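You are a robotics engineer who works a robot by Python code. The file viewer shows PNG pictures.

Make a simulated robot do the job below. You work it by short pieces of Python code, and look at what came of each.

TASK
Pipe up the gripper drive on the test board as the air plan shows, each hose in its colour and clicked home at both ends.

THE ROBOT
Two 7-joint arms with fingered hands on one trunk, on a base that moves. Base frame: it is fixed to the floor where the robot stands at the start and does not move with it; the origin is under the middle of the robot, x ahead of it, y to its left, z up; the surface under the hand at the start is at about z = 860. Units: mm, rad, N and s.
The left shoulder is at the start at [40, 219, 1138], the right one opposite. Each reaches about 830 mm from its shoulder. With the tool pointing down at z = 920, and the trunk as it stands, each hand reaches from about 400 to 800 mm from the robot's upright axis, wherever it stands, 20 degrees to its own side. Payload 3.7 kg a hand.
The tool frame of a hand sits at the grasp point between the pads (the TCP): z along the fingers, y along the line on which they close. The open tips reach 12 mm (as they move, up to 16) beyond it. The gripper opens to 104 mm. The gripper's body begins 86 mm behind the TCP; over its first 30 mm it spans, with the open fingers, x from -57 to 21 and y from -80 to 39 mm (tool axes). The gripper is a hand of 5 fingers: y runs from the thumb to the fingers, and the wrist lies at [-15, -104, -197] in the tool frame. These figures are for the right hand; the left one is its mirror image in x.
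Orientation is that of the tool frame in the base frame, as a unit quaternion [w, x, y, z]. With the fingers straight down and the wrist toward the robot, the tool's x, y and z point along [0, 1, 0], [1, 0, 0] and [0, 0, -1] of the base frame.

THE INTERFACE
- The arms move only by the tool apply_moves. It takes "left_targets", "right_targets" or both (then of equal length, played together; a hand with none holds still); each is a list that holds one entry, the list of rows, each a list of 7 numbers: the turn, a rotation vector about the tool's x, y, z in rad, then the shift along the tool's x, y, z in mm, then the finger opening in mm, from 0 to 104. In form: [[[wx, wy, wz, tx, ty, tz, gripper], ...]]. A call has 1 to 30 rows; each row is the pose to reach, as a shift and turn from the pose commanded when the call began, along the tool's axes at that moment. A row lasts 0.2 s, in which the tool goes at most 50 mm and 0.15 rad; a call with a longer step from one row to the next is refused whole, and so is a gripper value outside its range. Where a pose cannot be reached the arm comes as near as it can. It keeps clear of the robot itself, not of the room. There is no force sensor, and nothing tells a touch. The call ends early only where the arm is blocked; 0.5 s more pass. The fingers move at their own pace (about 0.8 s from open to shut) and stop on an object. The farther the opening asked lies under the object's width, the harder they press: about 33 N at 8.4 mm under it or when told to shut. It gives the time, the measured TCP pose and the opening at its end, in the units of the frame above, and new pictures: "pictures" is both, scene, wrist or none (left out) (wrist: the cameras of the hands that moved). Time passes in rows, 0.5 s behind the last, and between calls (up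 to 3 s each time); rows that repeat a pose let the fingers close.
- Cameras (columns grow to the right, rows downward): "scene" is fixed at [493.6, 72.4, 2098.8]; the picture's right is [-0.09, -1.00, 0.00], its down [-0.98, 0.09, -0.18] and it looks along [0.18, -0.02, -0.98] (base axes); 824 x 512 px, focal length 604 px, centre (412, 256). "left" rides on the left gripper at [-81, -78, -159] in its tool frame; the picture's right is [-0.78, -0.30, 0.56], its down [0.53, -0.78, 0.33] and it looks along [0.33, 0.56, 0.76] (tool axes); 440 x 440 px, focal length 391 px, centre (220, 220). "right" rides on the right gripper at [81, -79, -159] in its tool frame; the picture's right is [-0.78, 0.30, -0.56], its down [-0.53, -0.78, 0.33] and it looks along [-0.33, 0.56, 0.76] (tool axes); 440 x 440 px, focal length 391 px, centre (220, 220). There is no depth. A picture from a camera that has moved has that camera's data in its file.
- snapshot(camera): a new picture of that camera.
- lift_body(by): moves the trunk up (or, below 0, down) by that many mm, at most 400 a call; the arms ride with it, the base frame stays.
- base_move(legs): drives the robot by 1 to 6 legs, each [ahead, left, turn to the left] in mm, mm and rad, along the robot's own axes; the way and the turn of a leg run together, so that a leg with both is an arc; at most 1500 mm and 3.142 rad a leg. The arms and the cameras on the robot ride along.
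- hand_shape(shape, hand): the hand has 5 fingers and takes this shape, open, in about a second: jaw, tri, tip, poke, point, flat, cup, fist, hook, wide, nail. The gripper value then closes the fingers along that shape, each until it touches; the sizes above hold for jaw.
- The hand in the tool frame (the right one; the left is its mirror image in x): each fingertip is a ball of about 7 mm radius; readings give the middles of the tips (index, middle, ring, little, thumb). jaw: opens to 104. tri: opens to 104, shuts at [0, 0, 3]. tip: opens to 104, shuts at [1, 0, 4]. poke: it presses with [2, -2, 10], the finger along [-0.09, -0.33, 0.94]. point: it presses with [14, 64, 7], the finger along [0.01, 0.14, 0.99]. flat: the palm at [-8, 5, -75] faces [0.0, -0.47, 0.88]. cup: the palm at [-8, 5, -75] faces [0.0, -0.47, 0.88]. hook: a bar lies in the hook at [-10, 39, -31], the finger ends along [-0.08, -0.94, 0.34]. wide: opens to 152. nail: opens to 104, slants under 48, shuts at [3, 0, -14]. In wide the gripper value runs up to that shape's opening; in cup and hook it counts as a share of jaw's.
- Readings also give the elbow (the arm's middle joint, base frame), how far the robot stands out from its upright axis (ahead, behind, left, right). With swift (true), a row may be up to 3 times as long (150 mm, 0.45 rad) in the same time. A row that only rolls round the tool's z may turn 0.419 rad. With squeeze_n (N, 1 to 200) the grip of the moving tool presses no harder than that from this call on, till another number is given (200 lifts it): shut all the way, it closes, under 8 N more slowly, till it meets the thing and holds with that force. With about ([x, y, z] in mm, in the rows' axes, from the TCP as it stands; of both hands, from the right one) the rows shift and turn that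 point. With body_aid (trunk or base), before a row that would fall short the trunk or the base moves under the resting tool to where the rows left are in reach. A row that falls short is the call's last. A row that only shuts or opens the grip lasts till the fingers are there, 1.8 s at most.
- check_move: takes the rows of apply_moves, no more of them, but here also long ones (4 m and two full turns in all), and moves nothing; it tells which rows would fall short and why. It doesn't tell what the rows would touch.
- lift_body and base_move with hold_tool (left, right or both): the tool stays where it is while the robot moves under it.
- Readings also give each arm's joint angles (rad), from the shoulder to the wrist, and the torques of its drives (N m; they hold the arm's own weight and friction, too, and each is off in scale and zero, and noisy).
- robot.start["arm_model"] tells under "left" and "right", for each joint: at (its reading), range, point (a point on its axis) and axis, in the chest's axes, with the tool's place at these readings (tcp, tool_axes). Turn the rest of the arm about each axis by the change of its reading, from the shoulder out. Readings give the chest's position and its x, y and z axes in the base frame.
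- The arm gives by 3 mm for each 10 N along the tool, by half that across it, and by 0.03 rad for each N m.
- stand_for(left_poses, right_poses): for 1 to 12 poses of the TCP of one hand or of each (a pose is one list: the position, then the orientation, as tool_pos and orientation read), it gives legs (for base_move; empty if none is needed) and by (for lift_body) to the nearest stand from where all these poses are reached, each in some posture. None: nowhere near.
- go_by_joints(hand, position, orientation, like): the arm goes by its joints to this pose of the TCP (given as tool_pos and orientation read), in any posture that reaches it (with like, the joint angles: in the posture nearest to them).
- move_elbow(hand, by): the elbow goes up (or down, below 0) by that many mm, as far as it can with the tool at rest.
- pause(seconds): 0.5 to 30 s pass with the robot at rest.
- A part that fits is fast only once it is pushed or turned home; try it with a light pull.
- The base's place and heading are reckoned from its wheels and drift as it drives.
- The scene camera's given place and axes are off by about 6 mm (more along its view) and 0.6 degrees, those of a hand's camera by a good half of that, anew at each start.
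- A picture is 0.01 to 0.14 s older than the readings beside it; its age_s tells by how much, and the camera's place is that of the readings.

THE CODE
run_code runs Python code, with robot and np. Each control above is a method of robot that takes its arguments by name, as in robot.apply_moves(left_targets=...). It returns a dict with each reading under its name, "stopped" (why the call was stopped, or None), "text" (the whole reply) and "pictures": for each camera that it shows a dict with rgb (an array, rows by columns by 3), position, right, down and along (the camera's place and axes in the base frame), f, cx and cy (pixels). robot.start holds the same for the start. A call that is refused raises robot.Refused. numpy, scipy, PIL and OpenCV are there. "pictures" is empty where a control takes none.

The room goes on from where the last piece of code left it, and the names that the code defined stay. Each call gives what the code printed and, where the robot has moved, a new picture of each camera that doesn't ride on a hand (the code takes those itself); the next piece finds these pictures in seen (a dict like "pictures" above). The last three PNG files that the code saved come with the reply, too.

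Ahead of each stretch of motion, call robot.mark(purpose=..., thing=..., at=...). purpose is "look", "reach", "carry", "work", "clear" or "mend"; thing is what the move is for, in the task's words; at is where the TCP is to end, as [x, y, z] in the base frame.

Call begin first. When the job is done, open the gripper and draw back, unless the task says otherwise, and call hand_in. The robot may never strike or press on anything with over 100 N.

Request:
begin()

```text
The code runs in /workdir/runs/start0.
clock: 0.0
left_tool_pos: [485.9, 181.8, 1240.9]
left_orientation: [0.0, 0.707, 0.707, -0.002]
left_width: 103.6
left_shape: jaw
left_fingertips: [[-6.5, 58.4, 3.2], [10.7, 59.3, 3.9], [28.2, 60.3, 0.3], [43.5, 57.2, -19.1], [0.5, -58.4, 2.2]]
left_joint angles: [1.922, 0.625, -1.009, 1.604, 1.328, -1.951, 0.864]
left_joint torques: [14.82, -2.05, 5.38, -0.57, -0.7, 0.51, -0.08]
left_elbow: [288.1, 390.1, 1241.9]
right_tool_pos: [484.7, -168.5, 1164.3]
right_orientation: [-0.001, 0.707, 0.707, 0.0]
right_width: 103.6
right_shape: jaw
right_fingertips: [[6.7, 58.6, 2.9], [-10.7, 59.6, 4.2], [-28.2, 58.7, -0.1], [-43.4, 56.8, -18.4], [0.3, -59.5, 2.7]]
right_joint angles: [1.691, 0.656, -0.939, 1.817, -1.922, 1.93, -2.178]
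right_joint torques: [15.07, -2.28, 6.94, -1.03, -0.59, -0.48, 0.04]
right_elbow: [298.9, -399.2, 1182.0]
trunk travel left (down, up): [-375.0, 96.0]
robot x, y, heading: [1.1, -2.2, -0.005]
stands out: [561.0, 359.0, 470.0, 477.0]
chest position: [2.8, -0.6, 1136.6]
chest axes: [[1.0, 0.0, -0.0023], [0.0, 1.0, 0.0], [0.0023, 0.0, 1.0]]
at 0 s; pictures: scene
```

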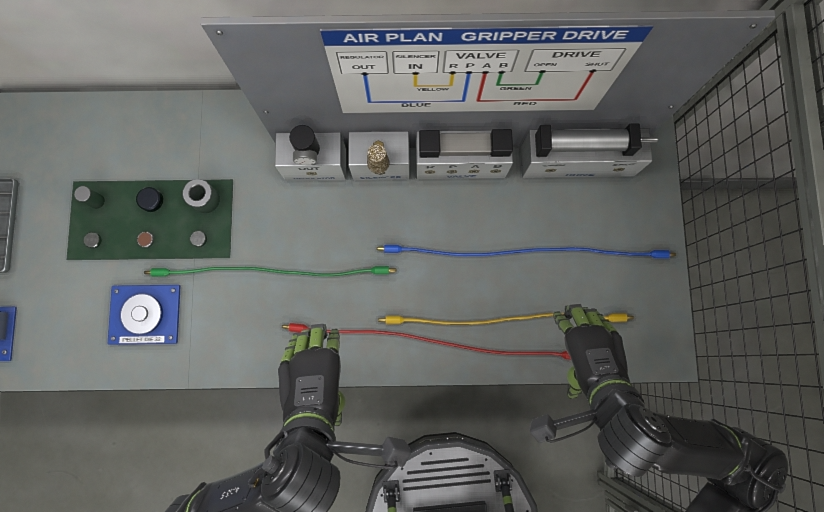

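```python
import numpy as np, cv2, pickle
from PIL import Image
print(robot.start.keys())
print(robot.start["arm_model"])
s=robot.snapshot(camera="scene")
print(s.keys())
sc=s["pictures"]["scene"]
print({k:v for k,v in sc.items() if k!='rgb'})
im=Image.fromarray(sc['rgb'])
im.crop((260,10,690,200)).resize((1720,760),Image.LANCZOS).save('a.png')
l=robot.snapshot(camera="left")["pictures"]["left"]; r=robot.snapshot(camera="right")["pictures"]["right"]
Image.fromarray(np.hstack([l['rgb'],r['rgb']])).resize((1760,880),Image.LANCZOS).save('b.png')
im.crop((120,220,700,400)).resize((1740,540),Image.LANCZOS).save('c.png')
for p in (l,r): print({k:v for k,v in p.items() if k!='rgb'})
```

```text
dict_keys(['stopped', 'text', 'clock', 'left_tool_pos', 'left_orientation', 'left_width', 'left_shape', 'left_fingertips', 'left_joint angles', 'left_joint torques', 'left_elbow', 'right_tool_pos', 'right_orientation', 'right_width', 'right_shape', 'right_fingertips', 'right_joint angles', 'right_joint torques', 'right_elbow', 'trunk travel left (down, up)', 'robot x, y, heading', 'stands out', 'chest position', 'chest axes', 'pictures', 'arm_model'])
{'left': {'at': [1.92196, 0.62535, -1.0095, 1.60361, 1.32802, -1.95198, 0.86429], 'range': [[-1.15192, 2.96706], [-0.40143, 2.56563], [-2.56563, 2.56563], [0.03491, 2.51327], [-2.86234, 2.86234], [-2.00713, 2.00713], [-3.00197, 3.00197]], 'point': [[37.4, 150.6, 0.7], [37.4, 219.1, 0.7], [109.8, 274.8, 27.4], [284.3, 391.1, 103.1], [323.6, 336.3, 171.1], [374.5, 195.9, 302.8], [407.7, 195.8, 259.0]], 'axis': [[0.0, -1.0, 0.0], [-0.3462, 0.0, 0.9382], [-0.7606, -0.5854, -0.2807], [0.5854, -0.4315, -0.6863], [-0.2556, 0.7052, -0.6614], [-0.6061, -0.6499, -0.4587], [-0.6041, 0.0009, 0.7969]], 'slides': [False, False, False, False, False, False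, False], 'tcp': [479.5, 180.6, 105.9], 'tool_axes': [[-0.0001, 1.0, -0.0013], [1.0, 0.0001, 0.0029], [0.0029, -0.0013, -1.0]]}, 'right': {'at': [1.69105, 0.65694, -0.93951, 1.81741, -1.92196, 1.93016, -2.17782], 'range': [[-1.15192, 2.96706], [-0.40143, 2.56563], [-2.56563, 2.56563], [0.03491, 2.51327], [-2.86234, 2.86234], [-2.00713, 2.00713], [-3.00197, 3.00197]], 'point': [[37.4, -150.6, 0.7], [37.4, -219.1, 0.7], [112.2, -277.3, 9.9], [295.0, -400.1, 44.3], [332.2, -336.8, 105.8], [374.6, -183.6, 225.8], [407.8, -183.6, 182.0]], 'axis': [[0.0, -1.0, 0.0], [0.1222, 0.0, -0.9925], [0.7859, -0.6107, 0.0968], [-0.4564, -0.4673, 0.7572], [0.2127, 0.769, 0.6028], [-0.6543, 0.5703, -0.4967], [0.6046, -0.0001, -0.7965]], 'slides': [False, False, False, False, False, False, False], 'tcp': [479.7, -168.7, 28.9], 'tool_axes': [[0.0, 1.0, -0.0001], [1.0, 0.0, 0.0035], [0.0035, -0.0001, -1.0]]}}
dict_keys(['stopped', 'text', 'taken', 'pictures'])
{'position': array([ 493.6,   72.4, 2098.8]), 'right': array([-0.0913, -0.9958,  0.    ]), 'down': array([-0.9793,  0.0898, -0.1812]), 'along': array([ 0.1804, -0.0165, -0.9834]), 'f': 604.1, 'cx': 412.0, 'cy': 256.0, 'age_s': 0.085}
{'position': array([ 407.4,   98.4, 1398.2]), 'right': array([-0.2964, -0.7774, -0.5549]), 'down': array([-0.7774,  0.5339, -0.3326]), 'along': array([ 0.5548,  0.3328, -0.7625]), 'f': 390.6, 'cx': 220.0, 'cy': 220.0, 'age_s': 0.091}
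{'position': array([ 407.6,  -86.7, 1322.8]), 'right': array([ 0.2953, -0.7762,  0.557 ]), 'down': array([-0.7779, -0.5338, -0.3316]), 'along': array([ 0.5548, -0.3354, -0.7614]), 'f': 390.6, 'cx': 220.0, 'cy': 220.0, 'age_s': 0.092}
at 0 s; pictures: a.png, b.png, c.png
```

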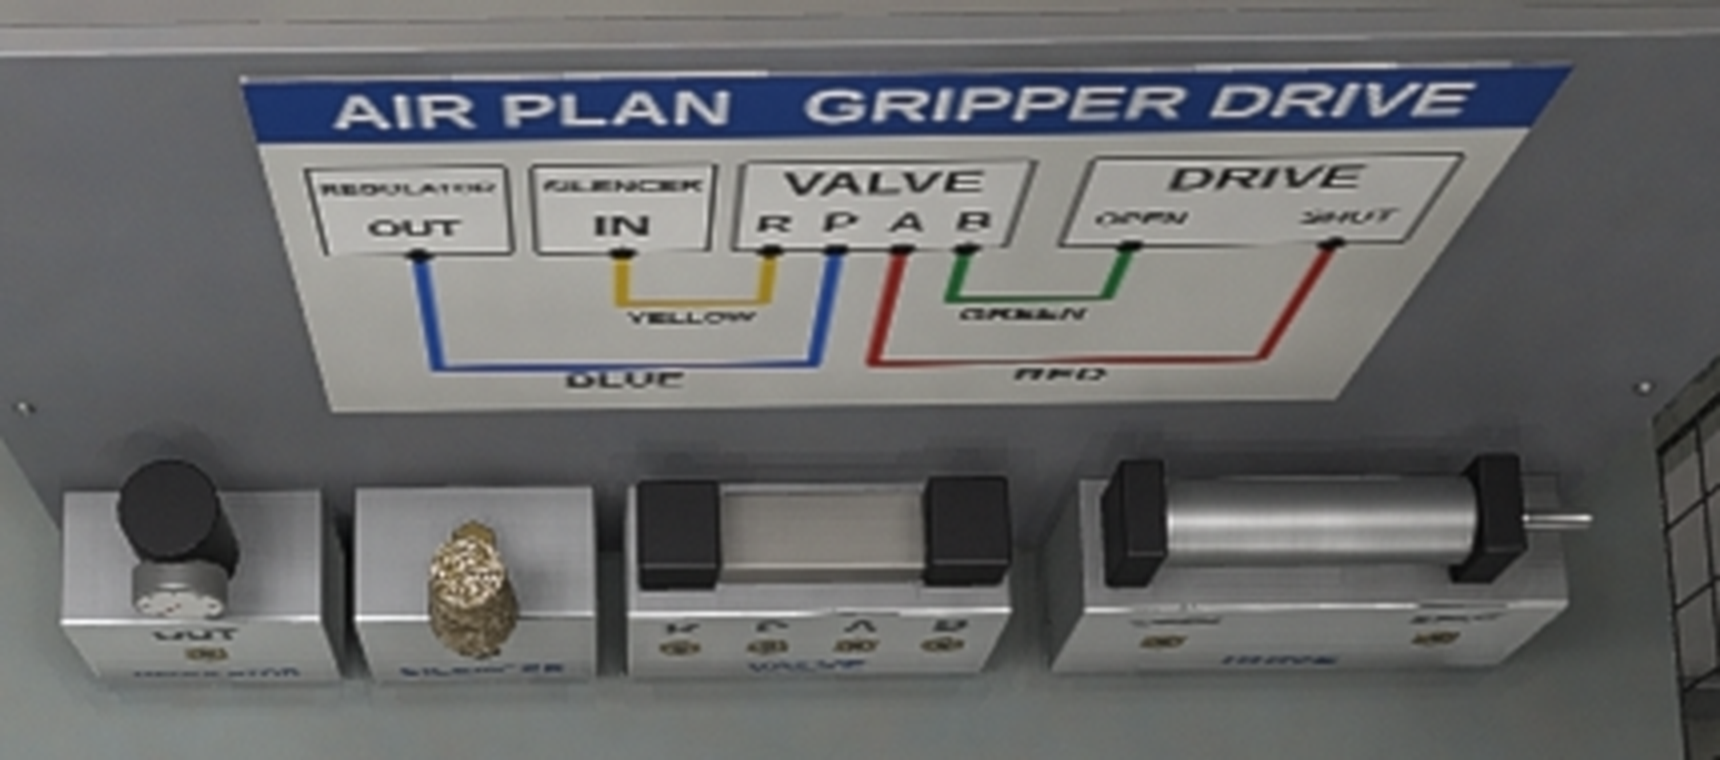

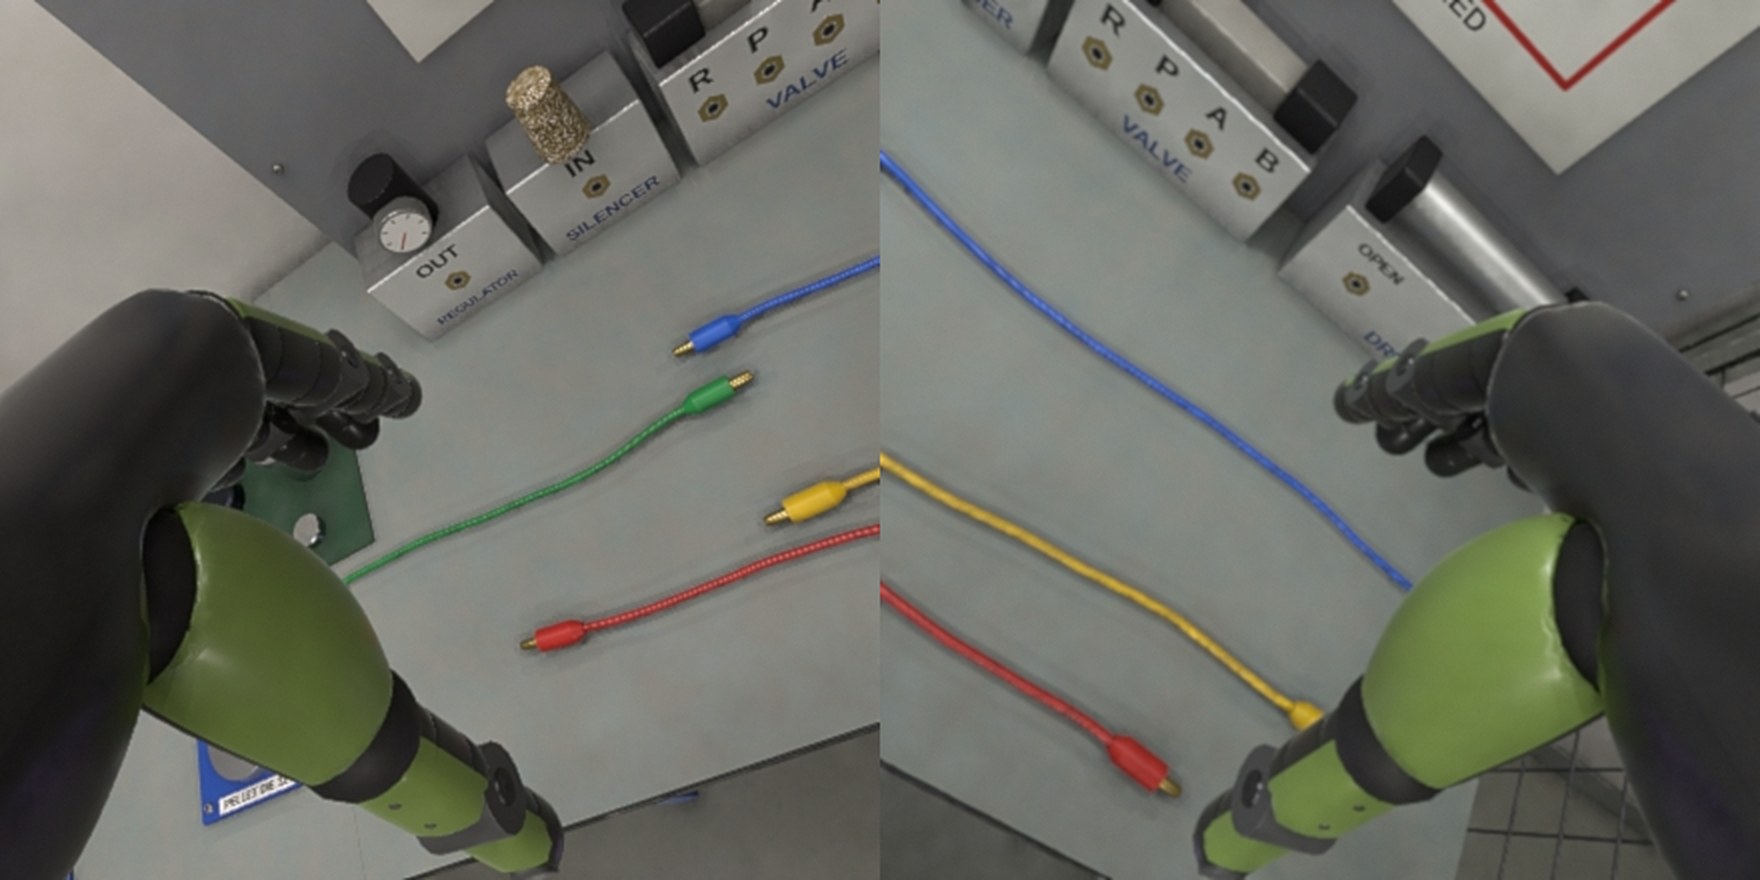

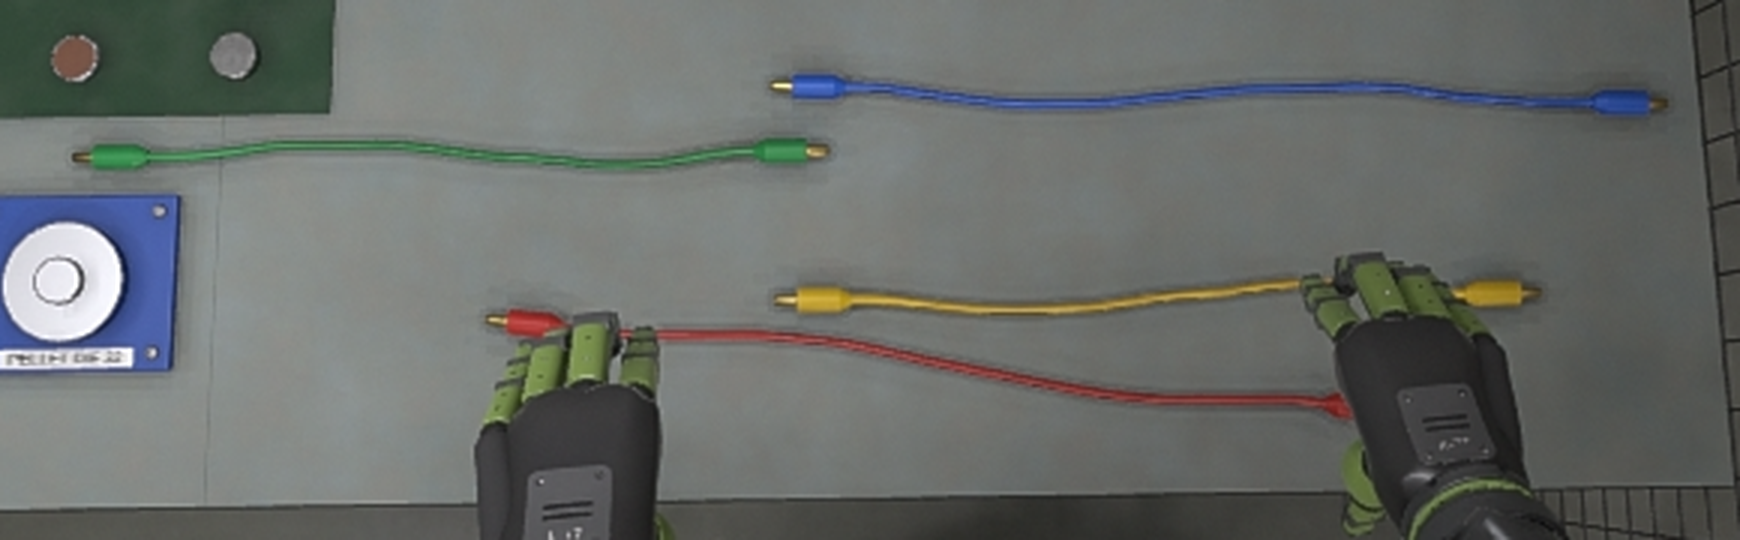

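```python
from scipy.spatial.transform import Rotation as Ro
np.set_printoptions(precision=2,suppress=True)
def snap(cam,n=1):
    ps=[robot.snapshot(camera=cam)["pictures"][cam] for _ in range(n)]
    p=dict(ps[-1]); p['rgb']=np.mean([q['rgb'].astype(float) for q in ps],0).round().astype(np.uint8); return p
def ray(p,u,v):
    d=np.array(p['along'])+(u-p['cx'])/p['f']*np.array(p['right'])+(v-p['cy'])/p['f']*np.array(p['down'])
    return np.array(p['position'],float),d/np.linalg.norm(d)
def onz(p,u,v,z):
    o,d=ray(p,u,v); return o+d*(z-o[2])/d[2]
def onplane(p,u,v,p0,n):
    o,d=ray(p,u,v); return o+d*np.dot(np.array(p0)-o,n)/np.dot(d,n)
def proj(p,X):
    d=np.array(X,float)-np.array(p['position']); z=d@np.array(p['along'])
    return np.stack([p['cx']+p['f']*(d@np.array(p['right']))/z,p['cy']+p['f']*(d@np.array(p['down']))/z],-1)
def tri(obs):
    A=np.zeros((3,3));b=np.zeros(3)
    for p,u,v in obs:
        o,d=ray(p,u,v);M=np.eye(3)-np.outer(d,d);A+=M;b+=M@o
    X=np.linalg.solve(A,b)
    return X,[ (proj(p,X)-[u,v]).round(1) for p,u,v in obs]
def zoom(p,box,k,name=None,grid=10,marks=()):
    # pixel coords: continuous with pixel edge at integer (centre of picture = cx)
    x0,y0,x1,y1=[int(b) for b in box]
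    im=np.array(Image.fromarray(p['rgb']).crop((x0,y0,x1,y1)).resize(((x1-x0)*k,(y1-y0)*k),Image.BICUBIC)).copy()
    if grid:
        for x in range(-(-x0//grid)*grid,x1,grid):
            cv2.line(im,((x-x0)*k,0),((x-x0)*k,8),(255,255,0),1); cv2.putText(im,str(x),((x-x0)*k+2,20),0,0.4,(255,255,0),1)
        for y in range(-(-y0//grid)*grid,y1,grid):
            cv2.line(im,(0,(y-y0)*k),(8,(y-y0)*k),(255,255,0),1); cv2.putText(im,str(y),(10,(y-y0)*k+4),0,0.4,(255,255,0),1)
    for m in marks:
        cv2.drawMarker(im,(int(round((m[0]-x0)*k)),int(round((m[1]-y0)*k))),(255,0,255),cv2.MARKER_CROSS,9,1)
    if name: Image.fromarray(im).save(name)
    return im
S0=snap('scene',6);L0=snap('left',6);R0=snap('right',6)
zoom(L0,(200,0,440,220),6,'a.png');zoom(R0,(20,0,280,200),6,'b.png');zoom(S0,(270,120,670,200),4,'c.png',grid=20)
```

```text
at 0 s; pictures: a.png, b.png, c.png
```

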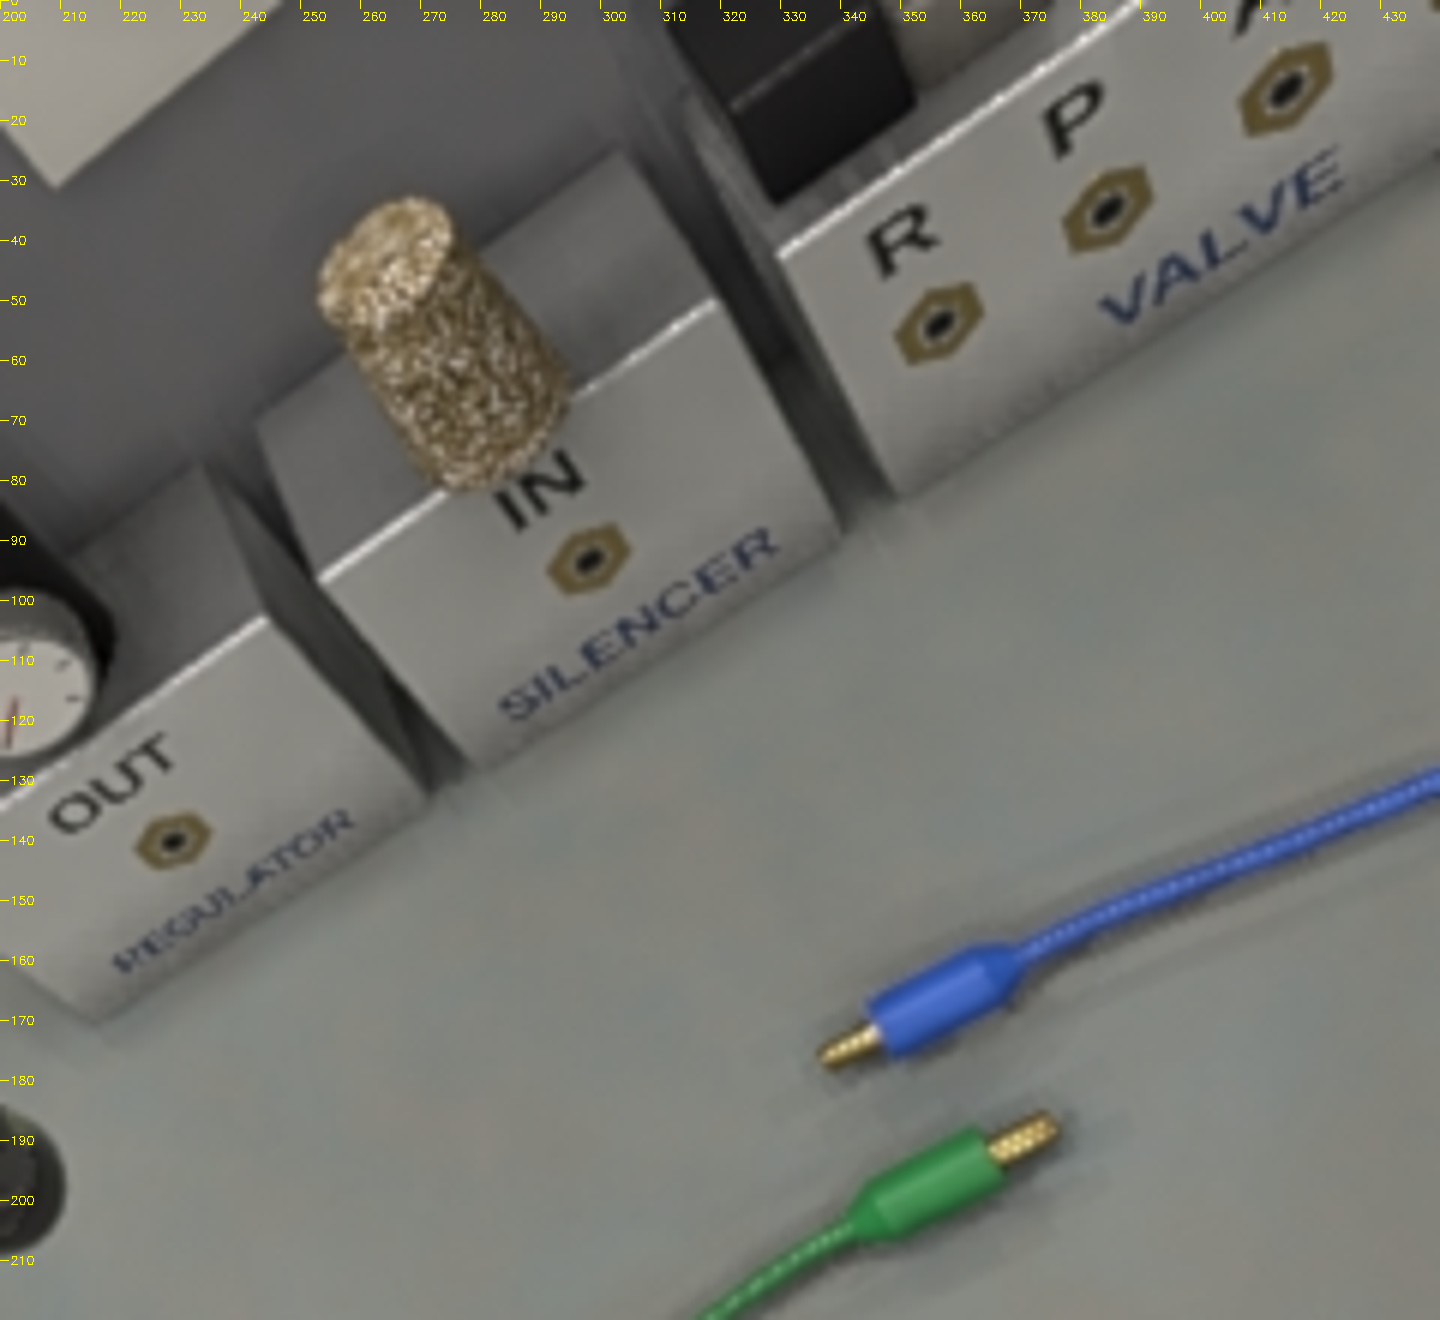

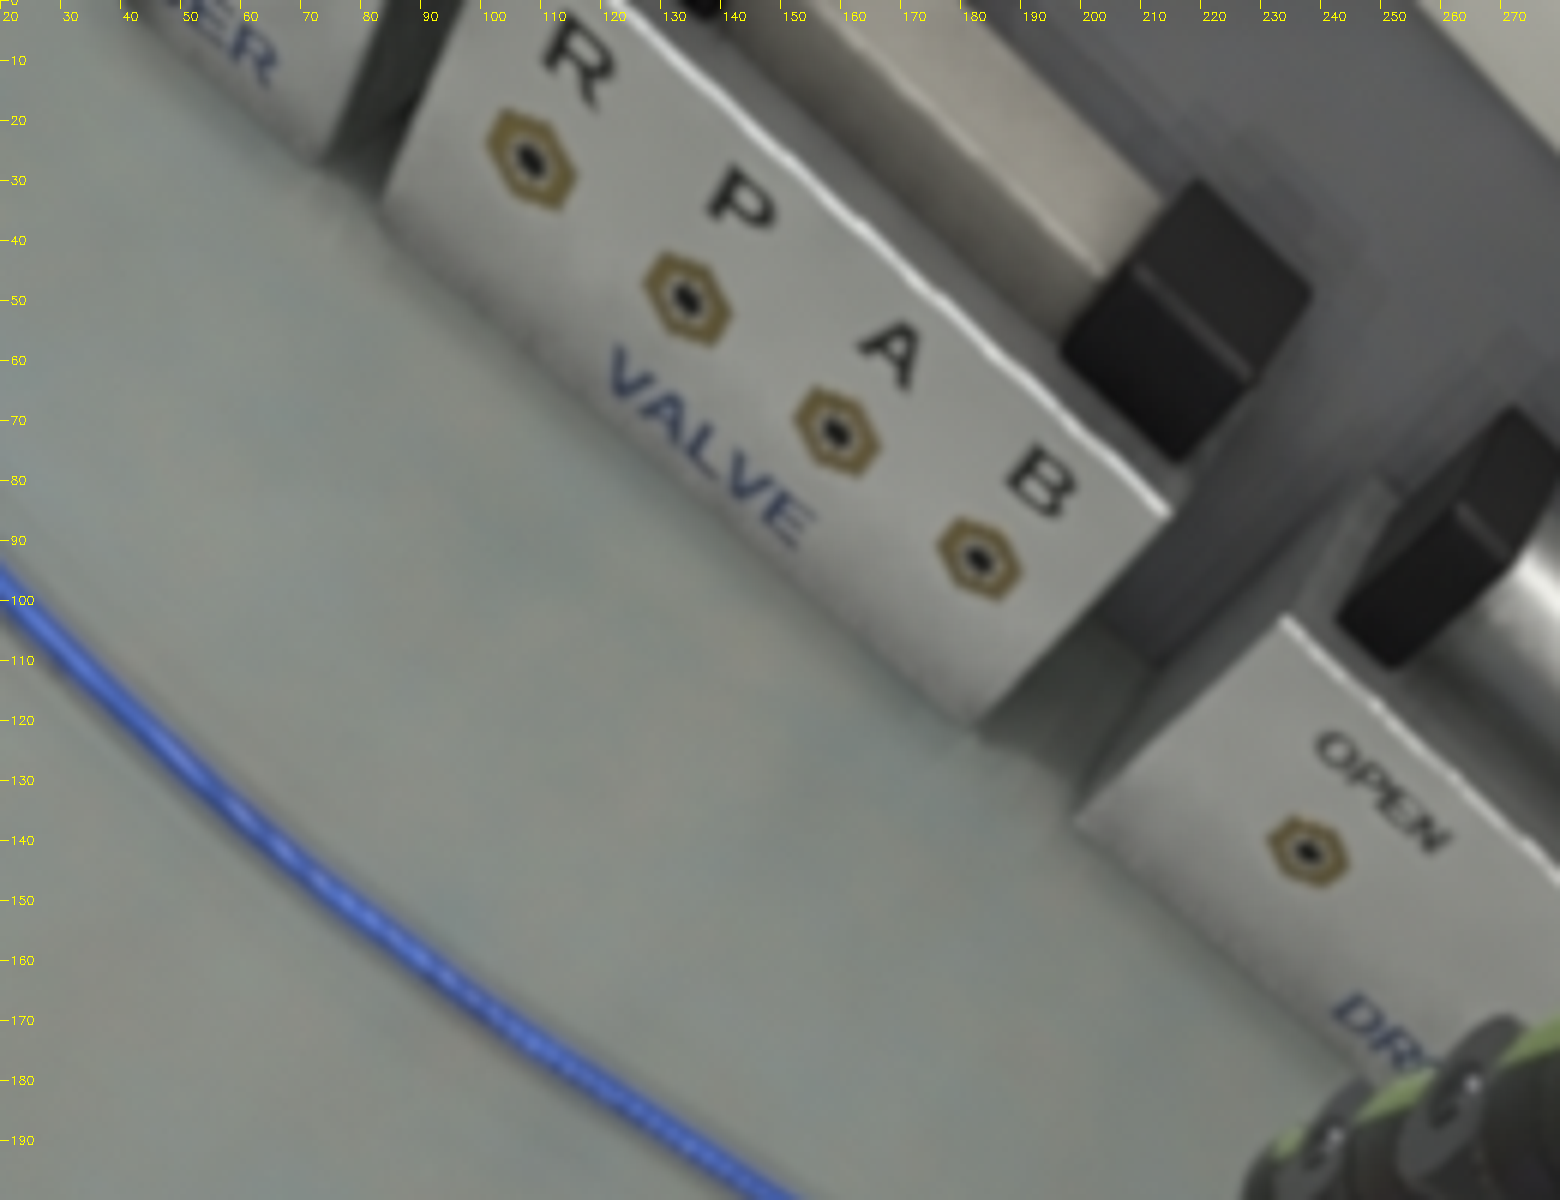

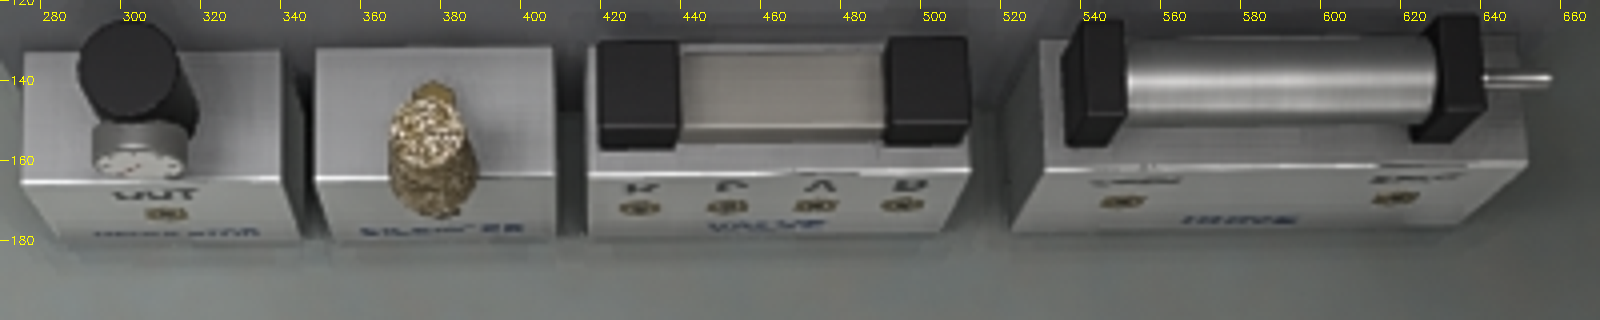

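```python
oL={'OUT':(200+174/6,842/6),'IN':(200+589/6,561/6),'R':(200+939/6,324/6),'P':(200+1107/6,210/6),'A':(200+1286/6,90/6)}
oR={'R':(20+531/6,160/6),'P':(20+687/6,299/6),'A':(20+837/6,432/6),'B':(20+979/6,559/6),'OPEN':(20+1308/6,852/6)}
oS={'OUT':(270+167/4,120+214/4),'R':(270+640/4,120+208/4),'P':(270+727/4,120+207/4),'A':(270+815/4,120+206/4),'B':(270+902/4,120+205/4),'OPEN':(270+1122/4,120+202/4),'SHUT':(270+1396/4,120+198/4)}
for k in ['OUT','IN','R','P','A','B','OPEN','SHUT']:
    obs=[(p,*o[k]) for p,o in ((L0,oL),(R0,oR),(S0,oS)) if k in o]
    if len(obs)>1: print(k,*tri(obs))
    if k in oL and k in oR: print('   LR',*tri(obs[:2]))
a=zoom(S0,(270,230,420,345),8,'a.png');zoom(S0,(540,235,690,370),8,'b.png');zoom(L0,(240,150,440,350),6,'c.png')
```

```text
OUT [905.51 243.38 899.48] [array([ 0.1, -0.1]), array([-0.1,  0.1])]
R [886.38  -2.22 899.22] [array([-0.6,  0.2]), array([-0.2,  0. ]), array([0.6, 0. ])]
   LR [884.42  -2.8  901.04] [array([-0. , -0.2]), array([-0.1,  0.1])]
P [882.76 -47.71 899.11] [array([-0.8,  0.4]), array([-0.3, -0.2]), array([0.8, 0. ])]
   LR [880.8  -48.39 900.93] [array([ 0. , -0.1]), array([-0.,  0.])]
A [879.05 -93.49 898.99] [array([-1. ,  0.4]), array([-0.5, -0.2]), array([1. , 0.1])]
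   LR [877.23 -94.18 900.64] [array([-0. , -0.2]), array([-0.1,  0.1])]
B [ 876.46 -138.45  897.6 ] [array([-1. , -0.6]), array([ 0.8, -0.1])]
OPEN [ 867.31 -252.68  897.41] [array([-1. , -0.8]), array([1., 0.])]
at 0 s; pictures: a.png, b.png, c.png
```

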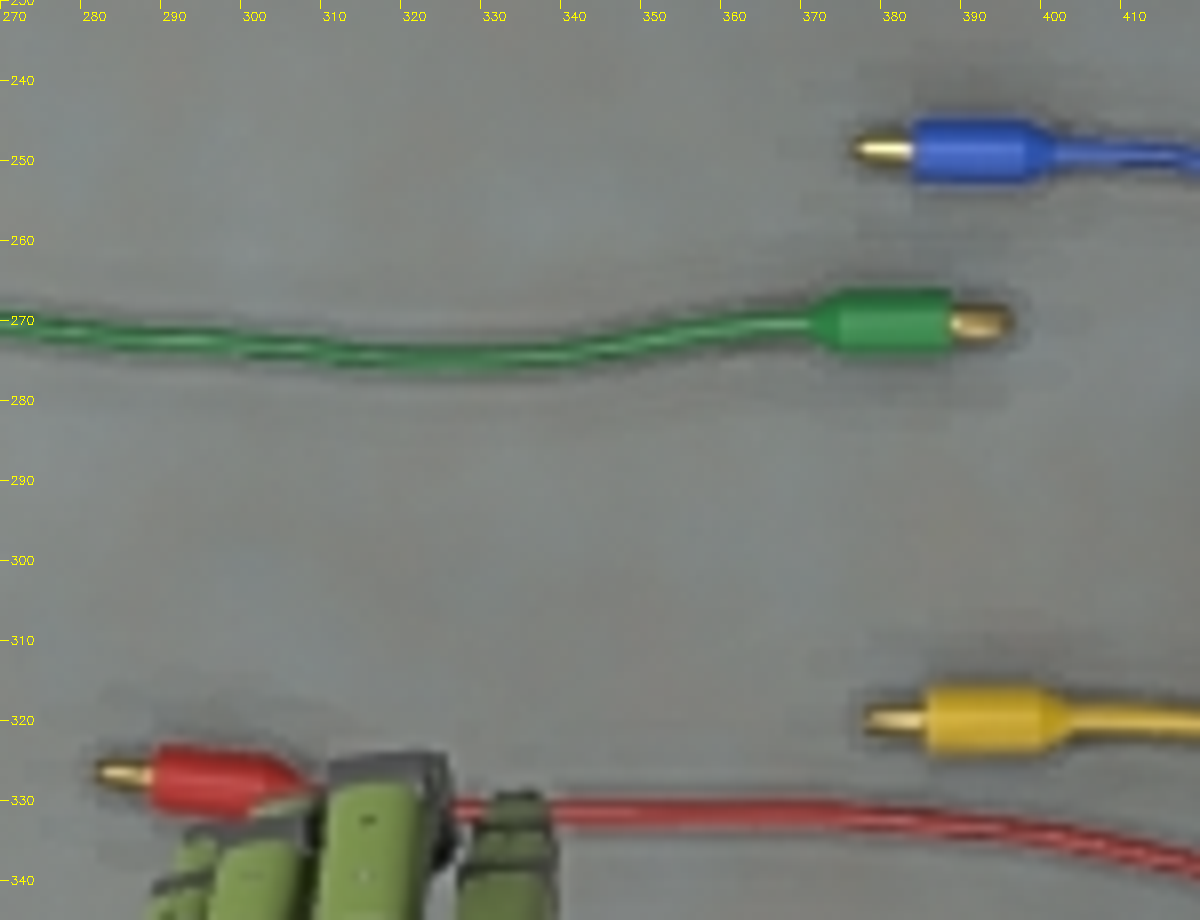

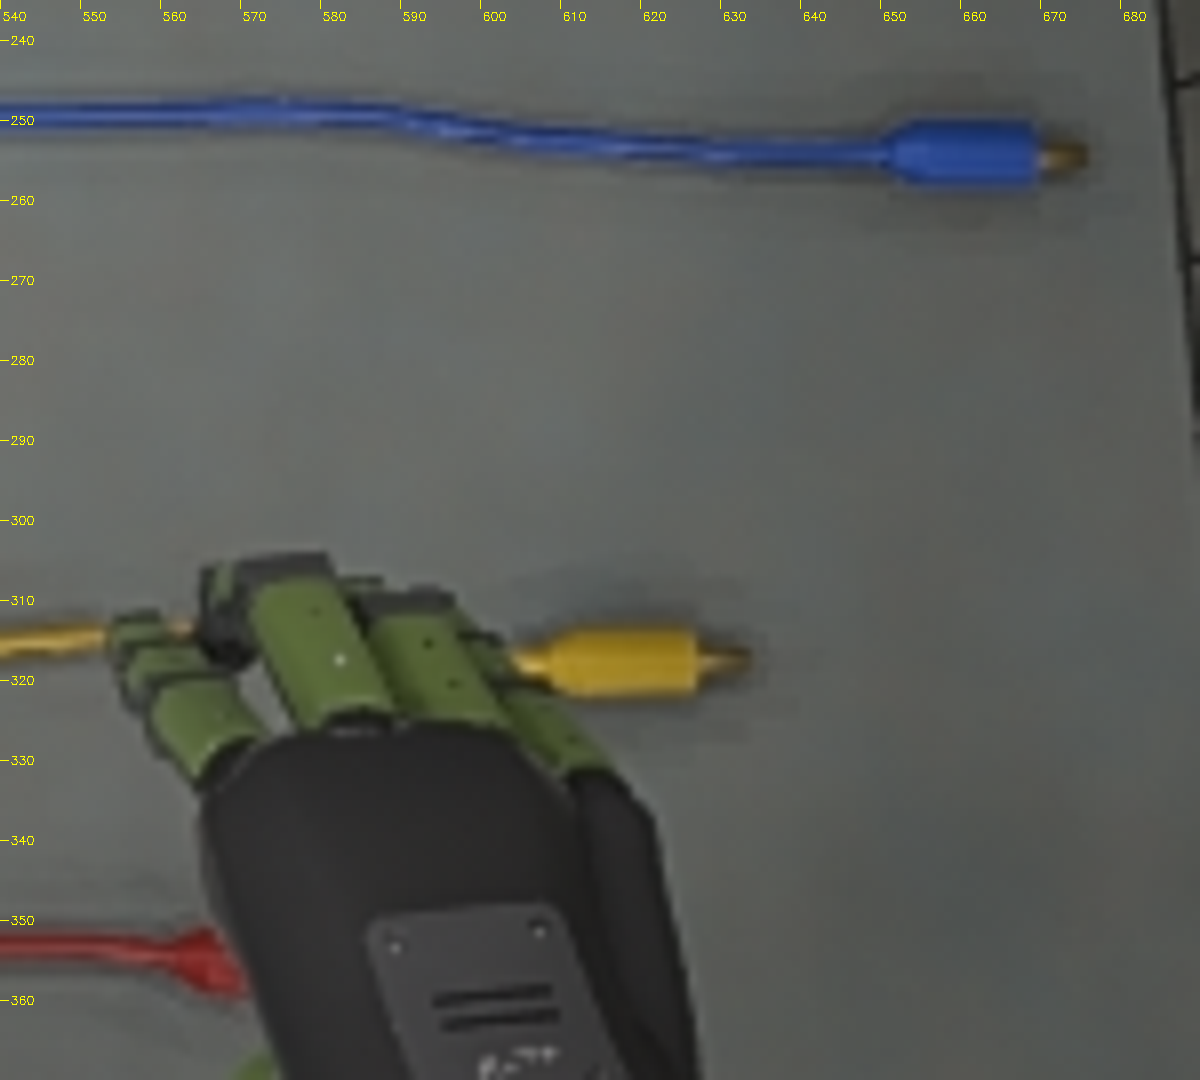

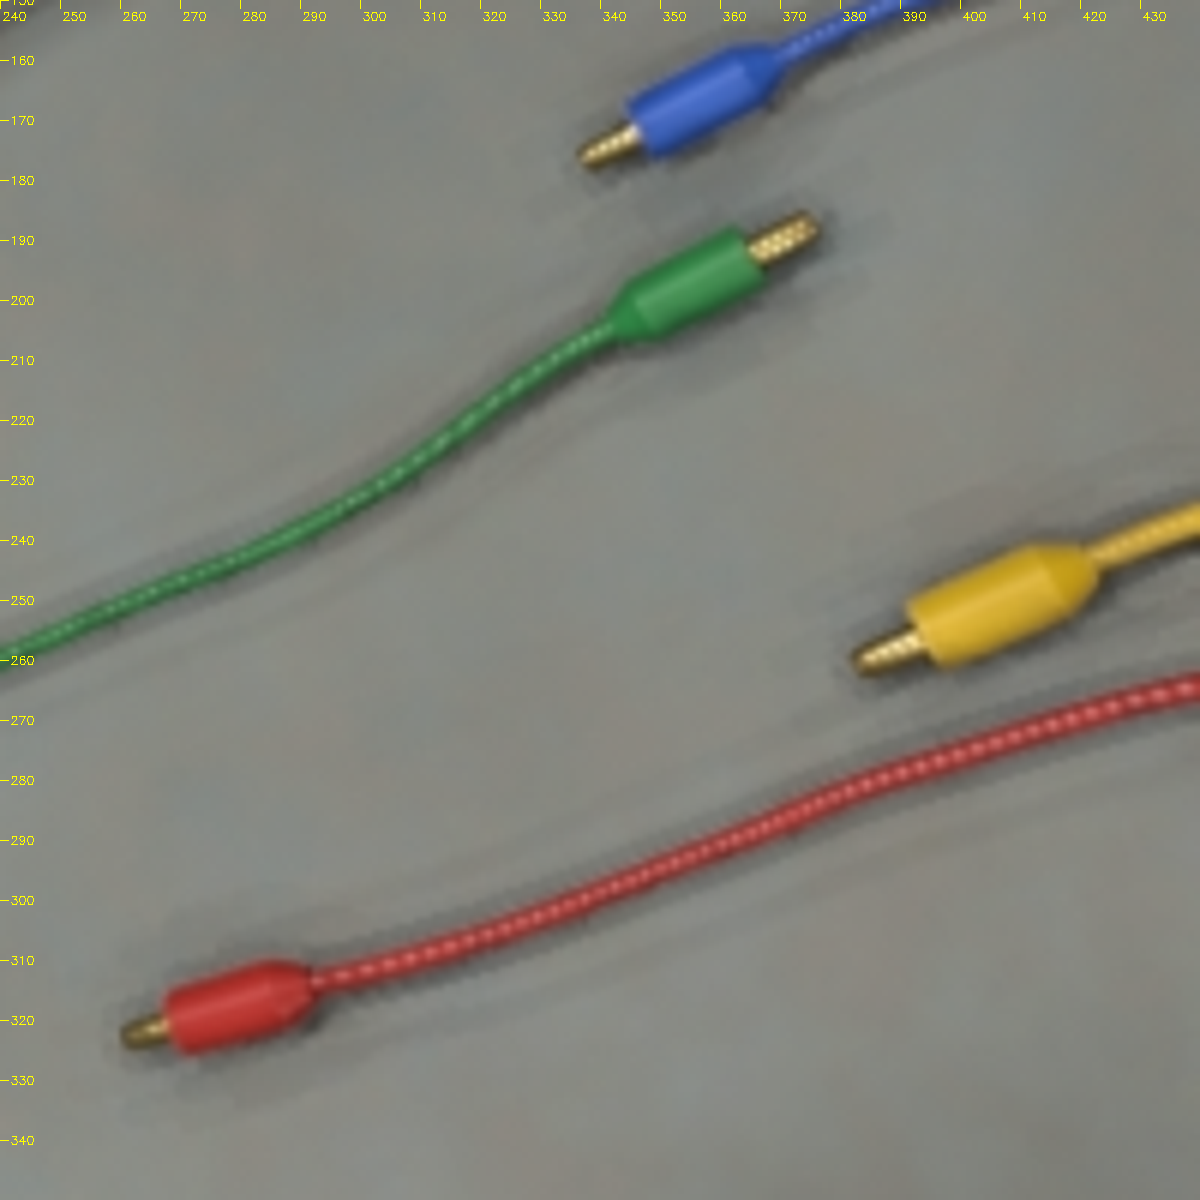

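```python
def S_(x,y): return (S0,270+x/8,230+y/8)
def L_(x,y): return (L0,240+x/6,150+y/6)
for n,a,b in [('blue tip',S_(852,149),L_(578,160)),('blue sh',S_(914,150),L_(638,133)),('blue end',S_(1056,153),L_(778,62)),
 ('green tip',S_(1014,323),L_(820,225)),('green sh',S_(950,321),L_(750,250)),('green end',S_(812,322),L_(610,327)),
 ('yel tip',S_(864,719),L_(852,663)),('yel sh',S_(927,720),L_(922,637)),('yel end',S_(1070,720),L_(1096,562)),('red tip',S_(94,772),L_(120,1036)),('red sh',S_(153,776),L_(170,1025))]:
    print(n,*tri([a,b]))
# block corners
print('valve TL',*tri([(L0,200+778/6,257/6),(S0,270+588/4,120+178/4)]))
print('valve BL',*tri([(L0,200+897/6,497/6),(R0,20+381/6,213/6),(S0,270+590/4,120+236/4)]))
print('valve TR',*tri([(R0,20+1170/6,515/6),(S0,270+971/4,120+172/4)]))
print('valve BR',*tri([(R0,20+975/6,732/6),(S0,270+940/4,120+232/4)]))
print('sil TL',*tri([(L0,200+319/6,580/6),(S0,270+316/4,120+180/4)]))
print('sil TR',*tri([(L0,200+716/6,301/6),(S0,270+556/4,120+178/4)]))
print('sil top centre',*tri([(L0,200+386/6,262/6),(S0,270+428/4,120+132/4)]))
print('gauge centre',*tri([(L0,405/2,230/2),(S0,270+140/4,120+163/4)]))
print('knob centre',*tri([(L0,372/2,178/2),(S0,270+128/4,120+70/4)]))
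print('valve blk corner',*tri([(R0,20+1254/6,378/6),(S0,270+967/4,120+108/4)]))
zoom(L0,(160,10,320,170),8,'a.png')
zoom(R0,(0,220,260,440),5,'b.png')
zoom(S0,(130,250,190,290),12,'c.png')
```

```text
blue tip [744.14 124.13 855.49] [array([0., 0.]), array([-0.1,  0. ])]
blue sh [743.02 108.13 852.36] [array([-0.,  0.]), array([-0.,  0.])]
blue end [739.12  70.93 850.69] [array([0., 0.]), array([-0.1,  0. ])]
green tip [695.51  85.48 847.31] [array([0.2, 0. ]), array([-0.4,  0.2])]
green sh [696.64 102.07 853.23] [array([0.2, 0. ]), array([-0.3,  0.2])]
green end [699.98 139.07 851.34] [array([-0.3,  0.1]), array([ 0.3, -0.2])]
yel tip [596.   133.67 846.73] [array([-0.,  0.]), array([ 0., -0.])]
yel sh [594.48 117.73 843.93] [array([-0.1,  0. ]), array([ 0.1, -0.1])]
yel end [590.96  79.64 843.49] [array([0.5, 0.1]), array([-0.8,  0.3])]
red tip [598.51 331.03 859.41] [array([-0.6,  0.5]), array([ 0.4, -0.9])]
red sh [595.74 317.03 858.11] [array([-0.9,  0.8]), array([ 0.7, -1.4])]
valve TL [886.87  25.29 951.95] [array([-0.7,  0.4]), array([0.5, 0.1])]
valve BL [888.83  24.18 851.94] [array([-0.2, -0.5]), array([-0.4,  0.3]), array([0.1, 0. ])]
valve TR [ 873.7  -165.78  949.53] [array([-1.1, -0.7]), array([ 1. , -0.1])]
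valve BR [ 875.26 -166.5   848.08] [array([-1.3, -0.8]), array([ 1.2, -0.2])]
sil TL [898.41 160.79 951.85] [array([-0.1,  0.1]), array([0.1, 0. ])]
sil TR [888.62  41.74 951.45] [array([-0.3,  0.2]), array([0.2, 0. ])]
sil top centre [ 891.85  101.   1023.09] [array([-0.4,  0.3]), array([0.3, 0. ])]
gauge centre [903.33 241.96 984.43] [array([-0.2,  0.2]), array([ 0.2, -0. ])]
knob centre [ 937.29  239.04 1018.53] [array([-0.5,  0.5]), array([ 0.6, -0.1])]
valve blk corner [ 896.92 -162.21  978.03] [array([-1.3, -0.8]), array([ 1.1, -0.1])]
at 0 s; pictures: a.png, b.png, c.png
```

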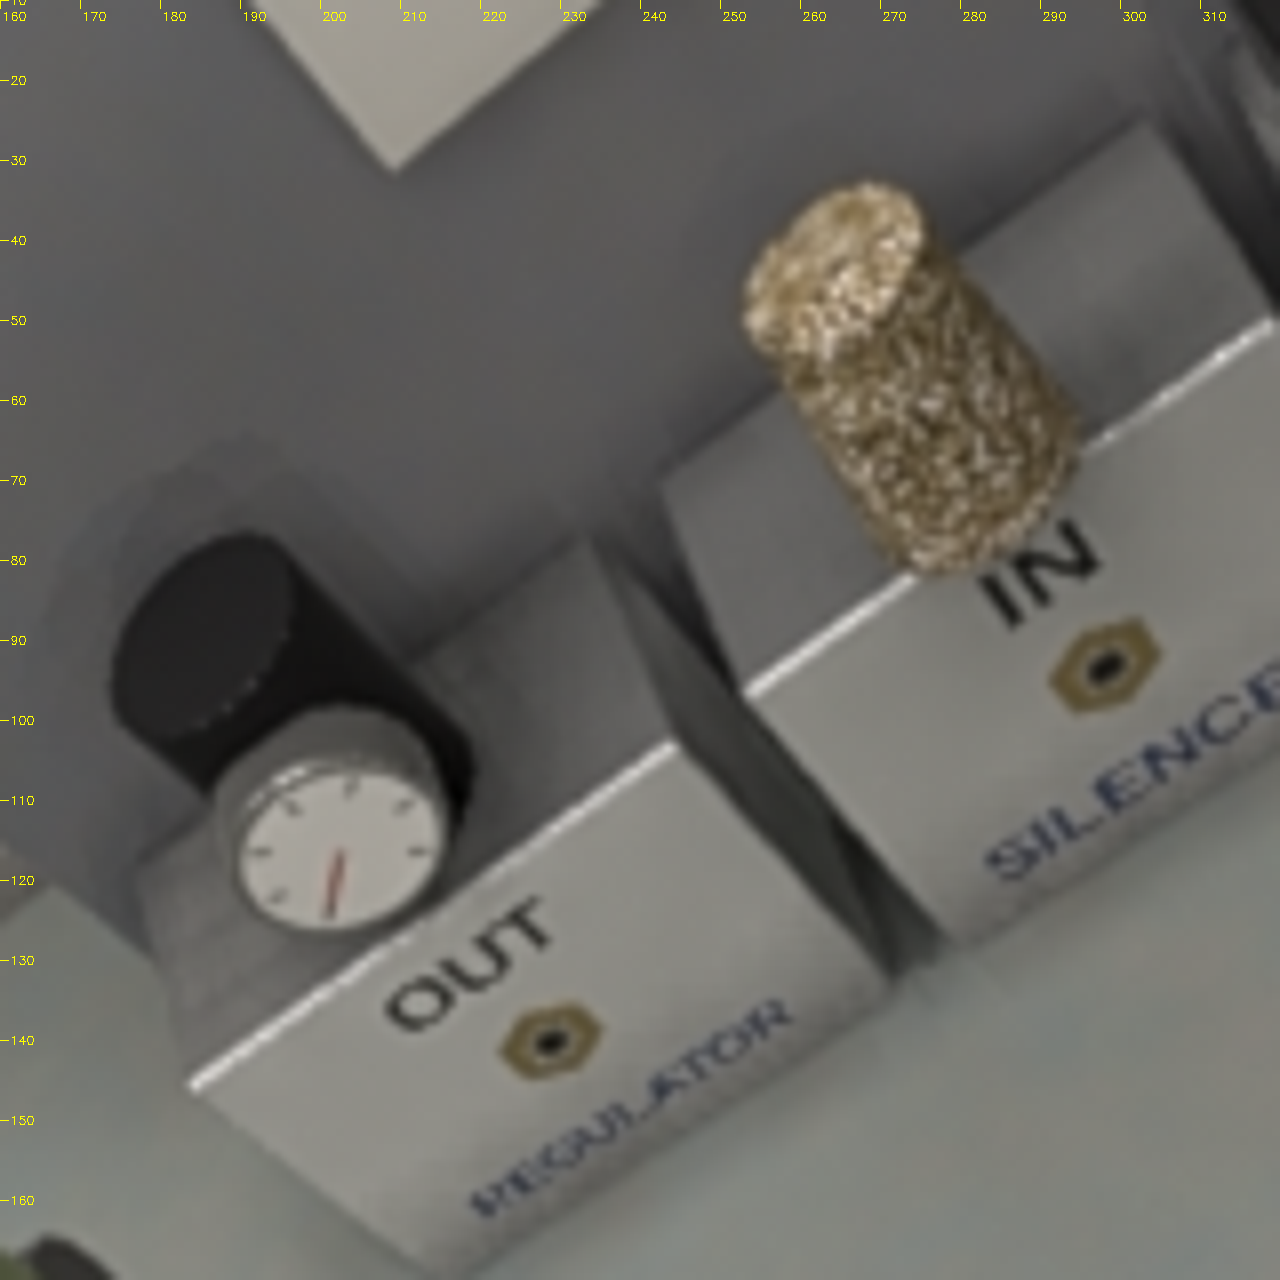

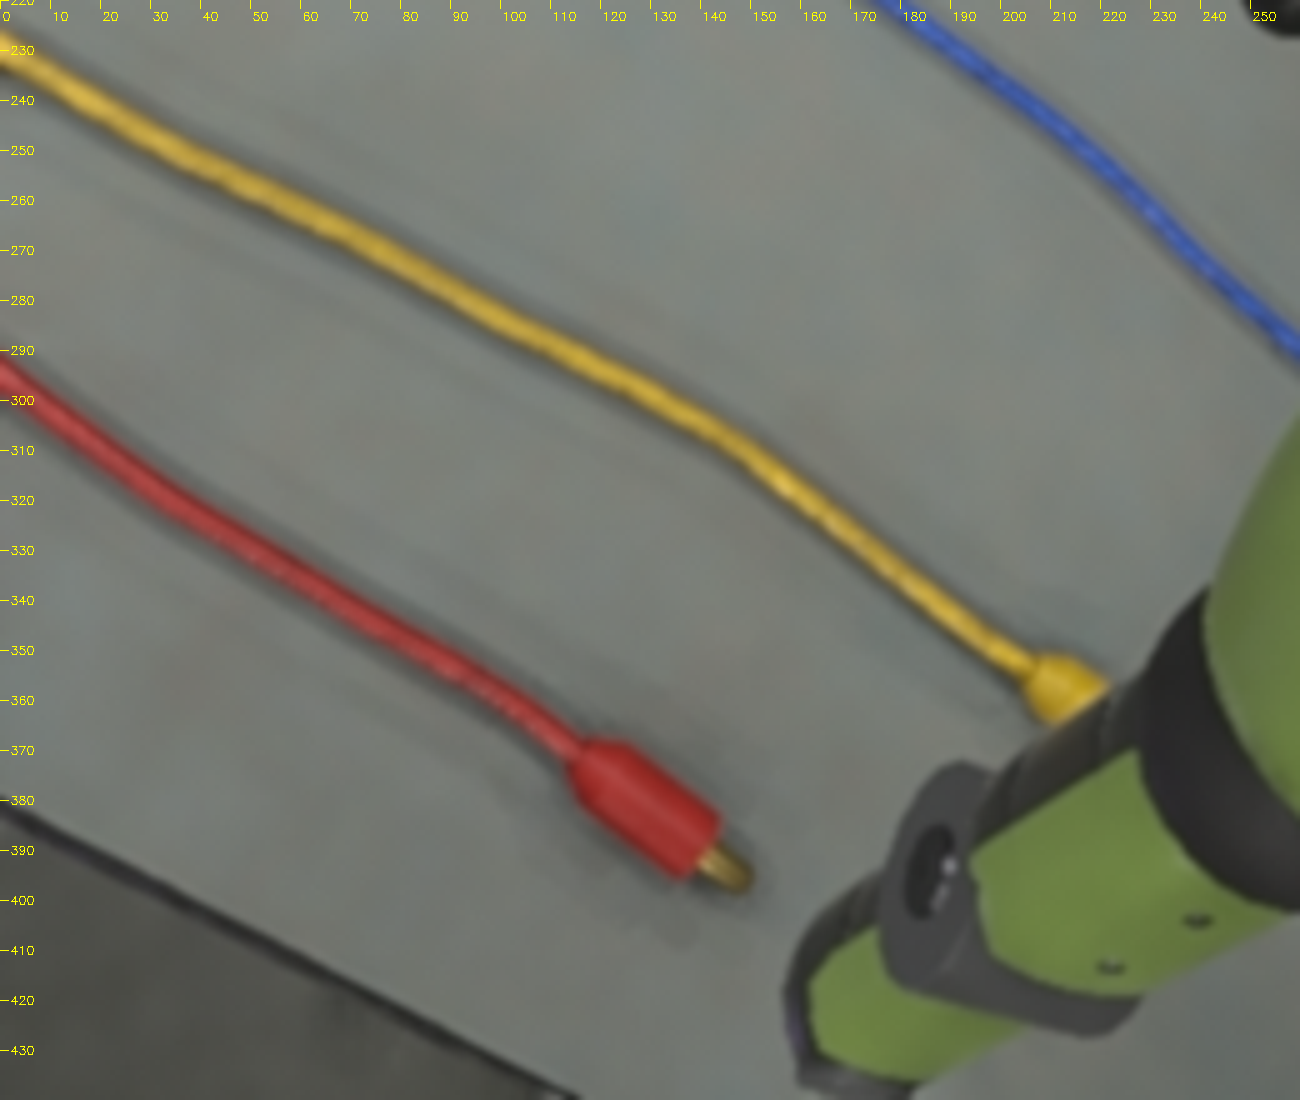

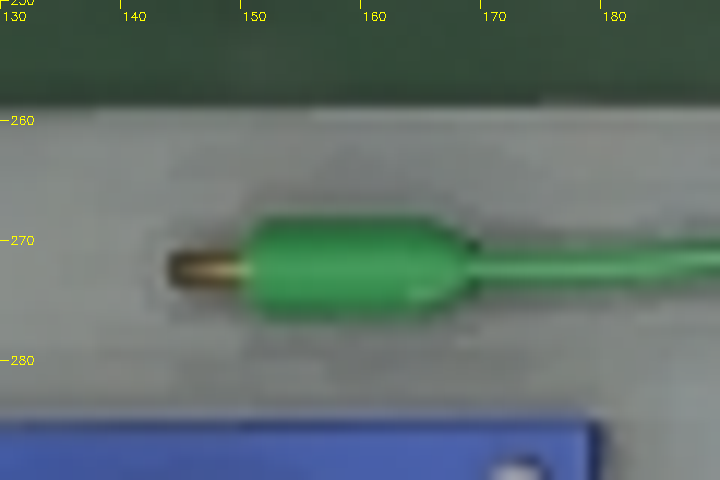

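```python
g=lambda p,gm:dict(p,rgb=(255*(p['rgb']/255.)**gm).astype(np.uint8))
zoom(g(L0,0.6),(240,340,440,440),7,'a.png')
zoom(g(S0,0.6),(330,340,824,512),3,'b.png',grid=20)
zoom(g(R0,0.6),(0,330,440,440),4,'c.png',grid=20)
for z in (850,):
    for uv in [(0,391),(200,389),(412,386),(560,384),(697,381),(675,125)]: print(uv,onz(S0,*uv,z))
for z in (0,200,300,400): print(z,onz(S0,450,432,z),onz(S0,366,505,z),onz(S0,535,505,z))
for z in (0,100,200,300): print('blue',onz(L0,340,398,z))
```

```text
(0, 391) [522.65 905.07 850.  ]
(200, 389) [489.74 502.86 850.  ]
(412, 386) [456.54  75.85 850.  ]
(560, 384) [ 433.14 -222.67  850.  ]
(697, 381) [ 413.71 -499.73  850.  ]
(675, 125) [ 960.54 -548.63  850.  ]
0 [269.47 -34.9    0.  ] [ 64.55 263.5    0.  ] [  13.89 -289.09    0.  ]
200 [290.83 -24.68 200.  ] [105.44 245.29 200.  ] [  59.6  -254.64  200.  ]
300 [301.51 -19.57 300.  ] [125.88 236.18 300.  ] [  82.46 -237.42  300.  ]
400 [312.19 -14.45 400.  ] [146.32 227.08 400.  ] [ 105.32 -220.19  400.  ]
blue [548.53 533.21   0.  ]
blue [538.44 502.11 100.  ]
blue [528.34 471.01 200.  ]
blue [518.25 439.92 300.  ]
at 0 s; pictures: a.png, b.png, c.png
```

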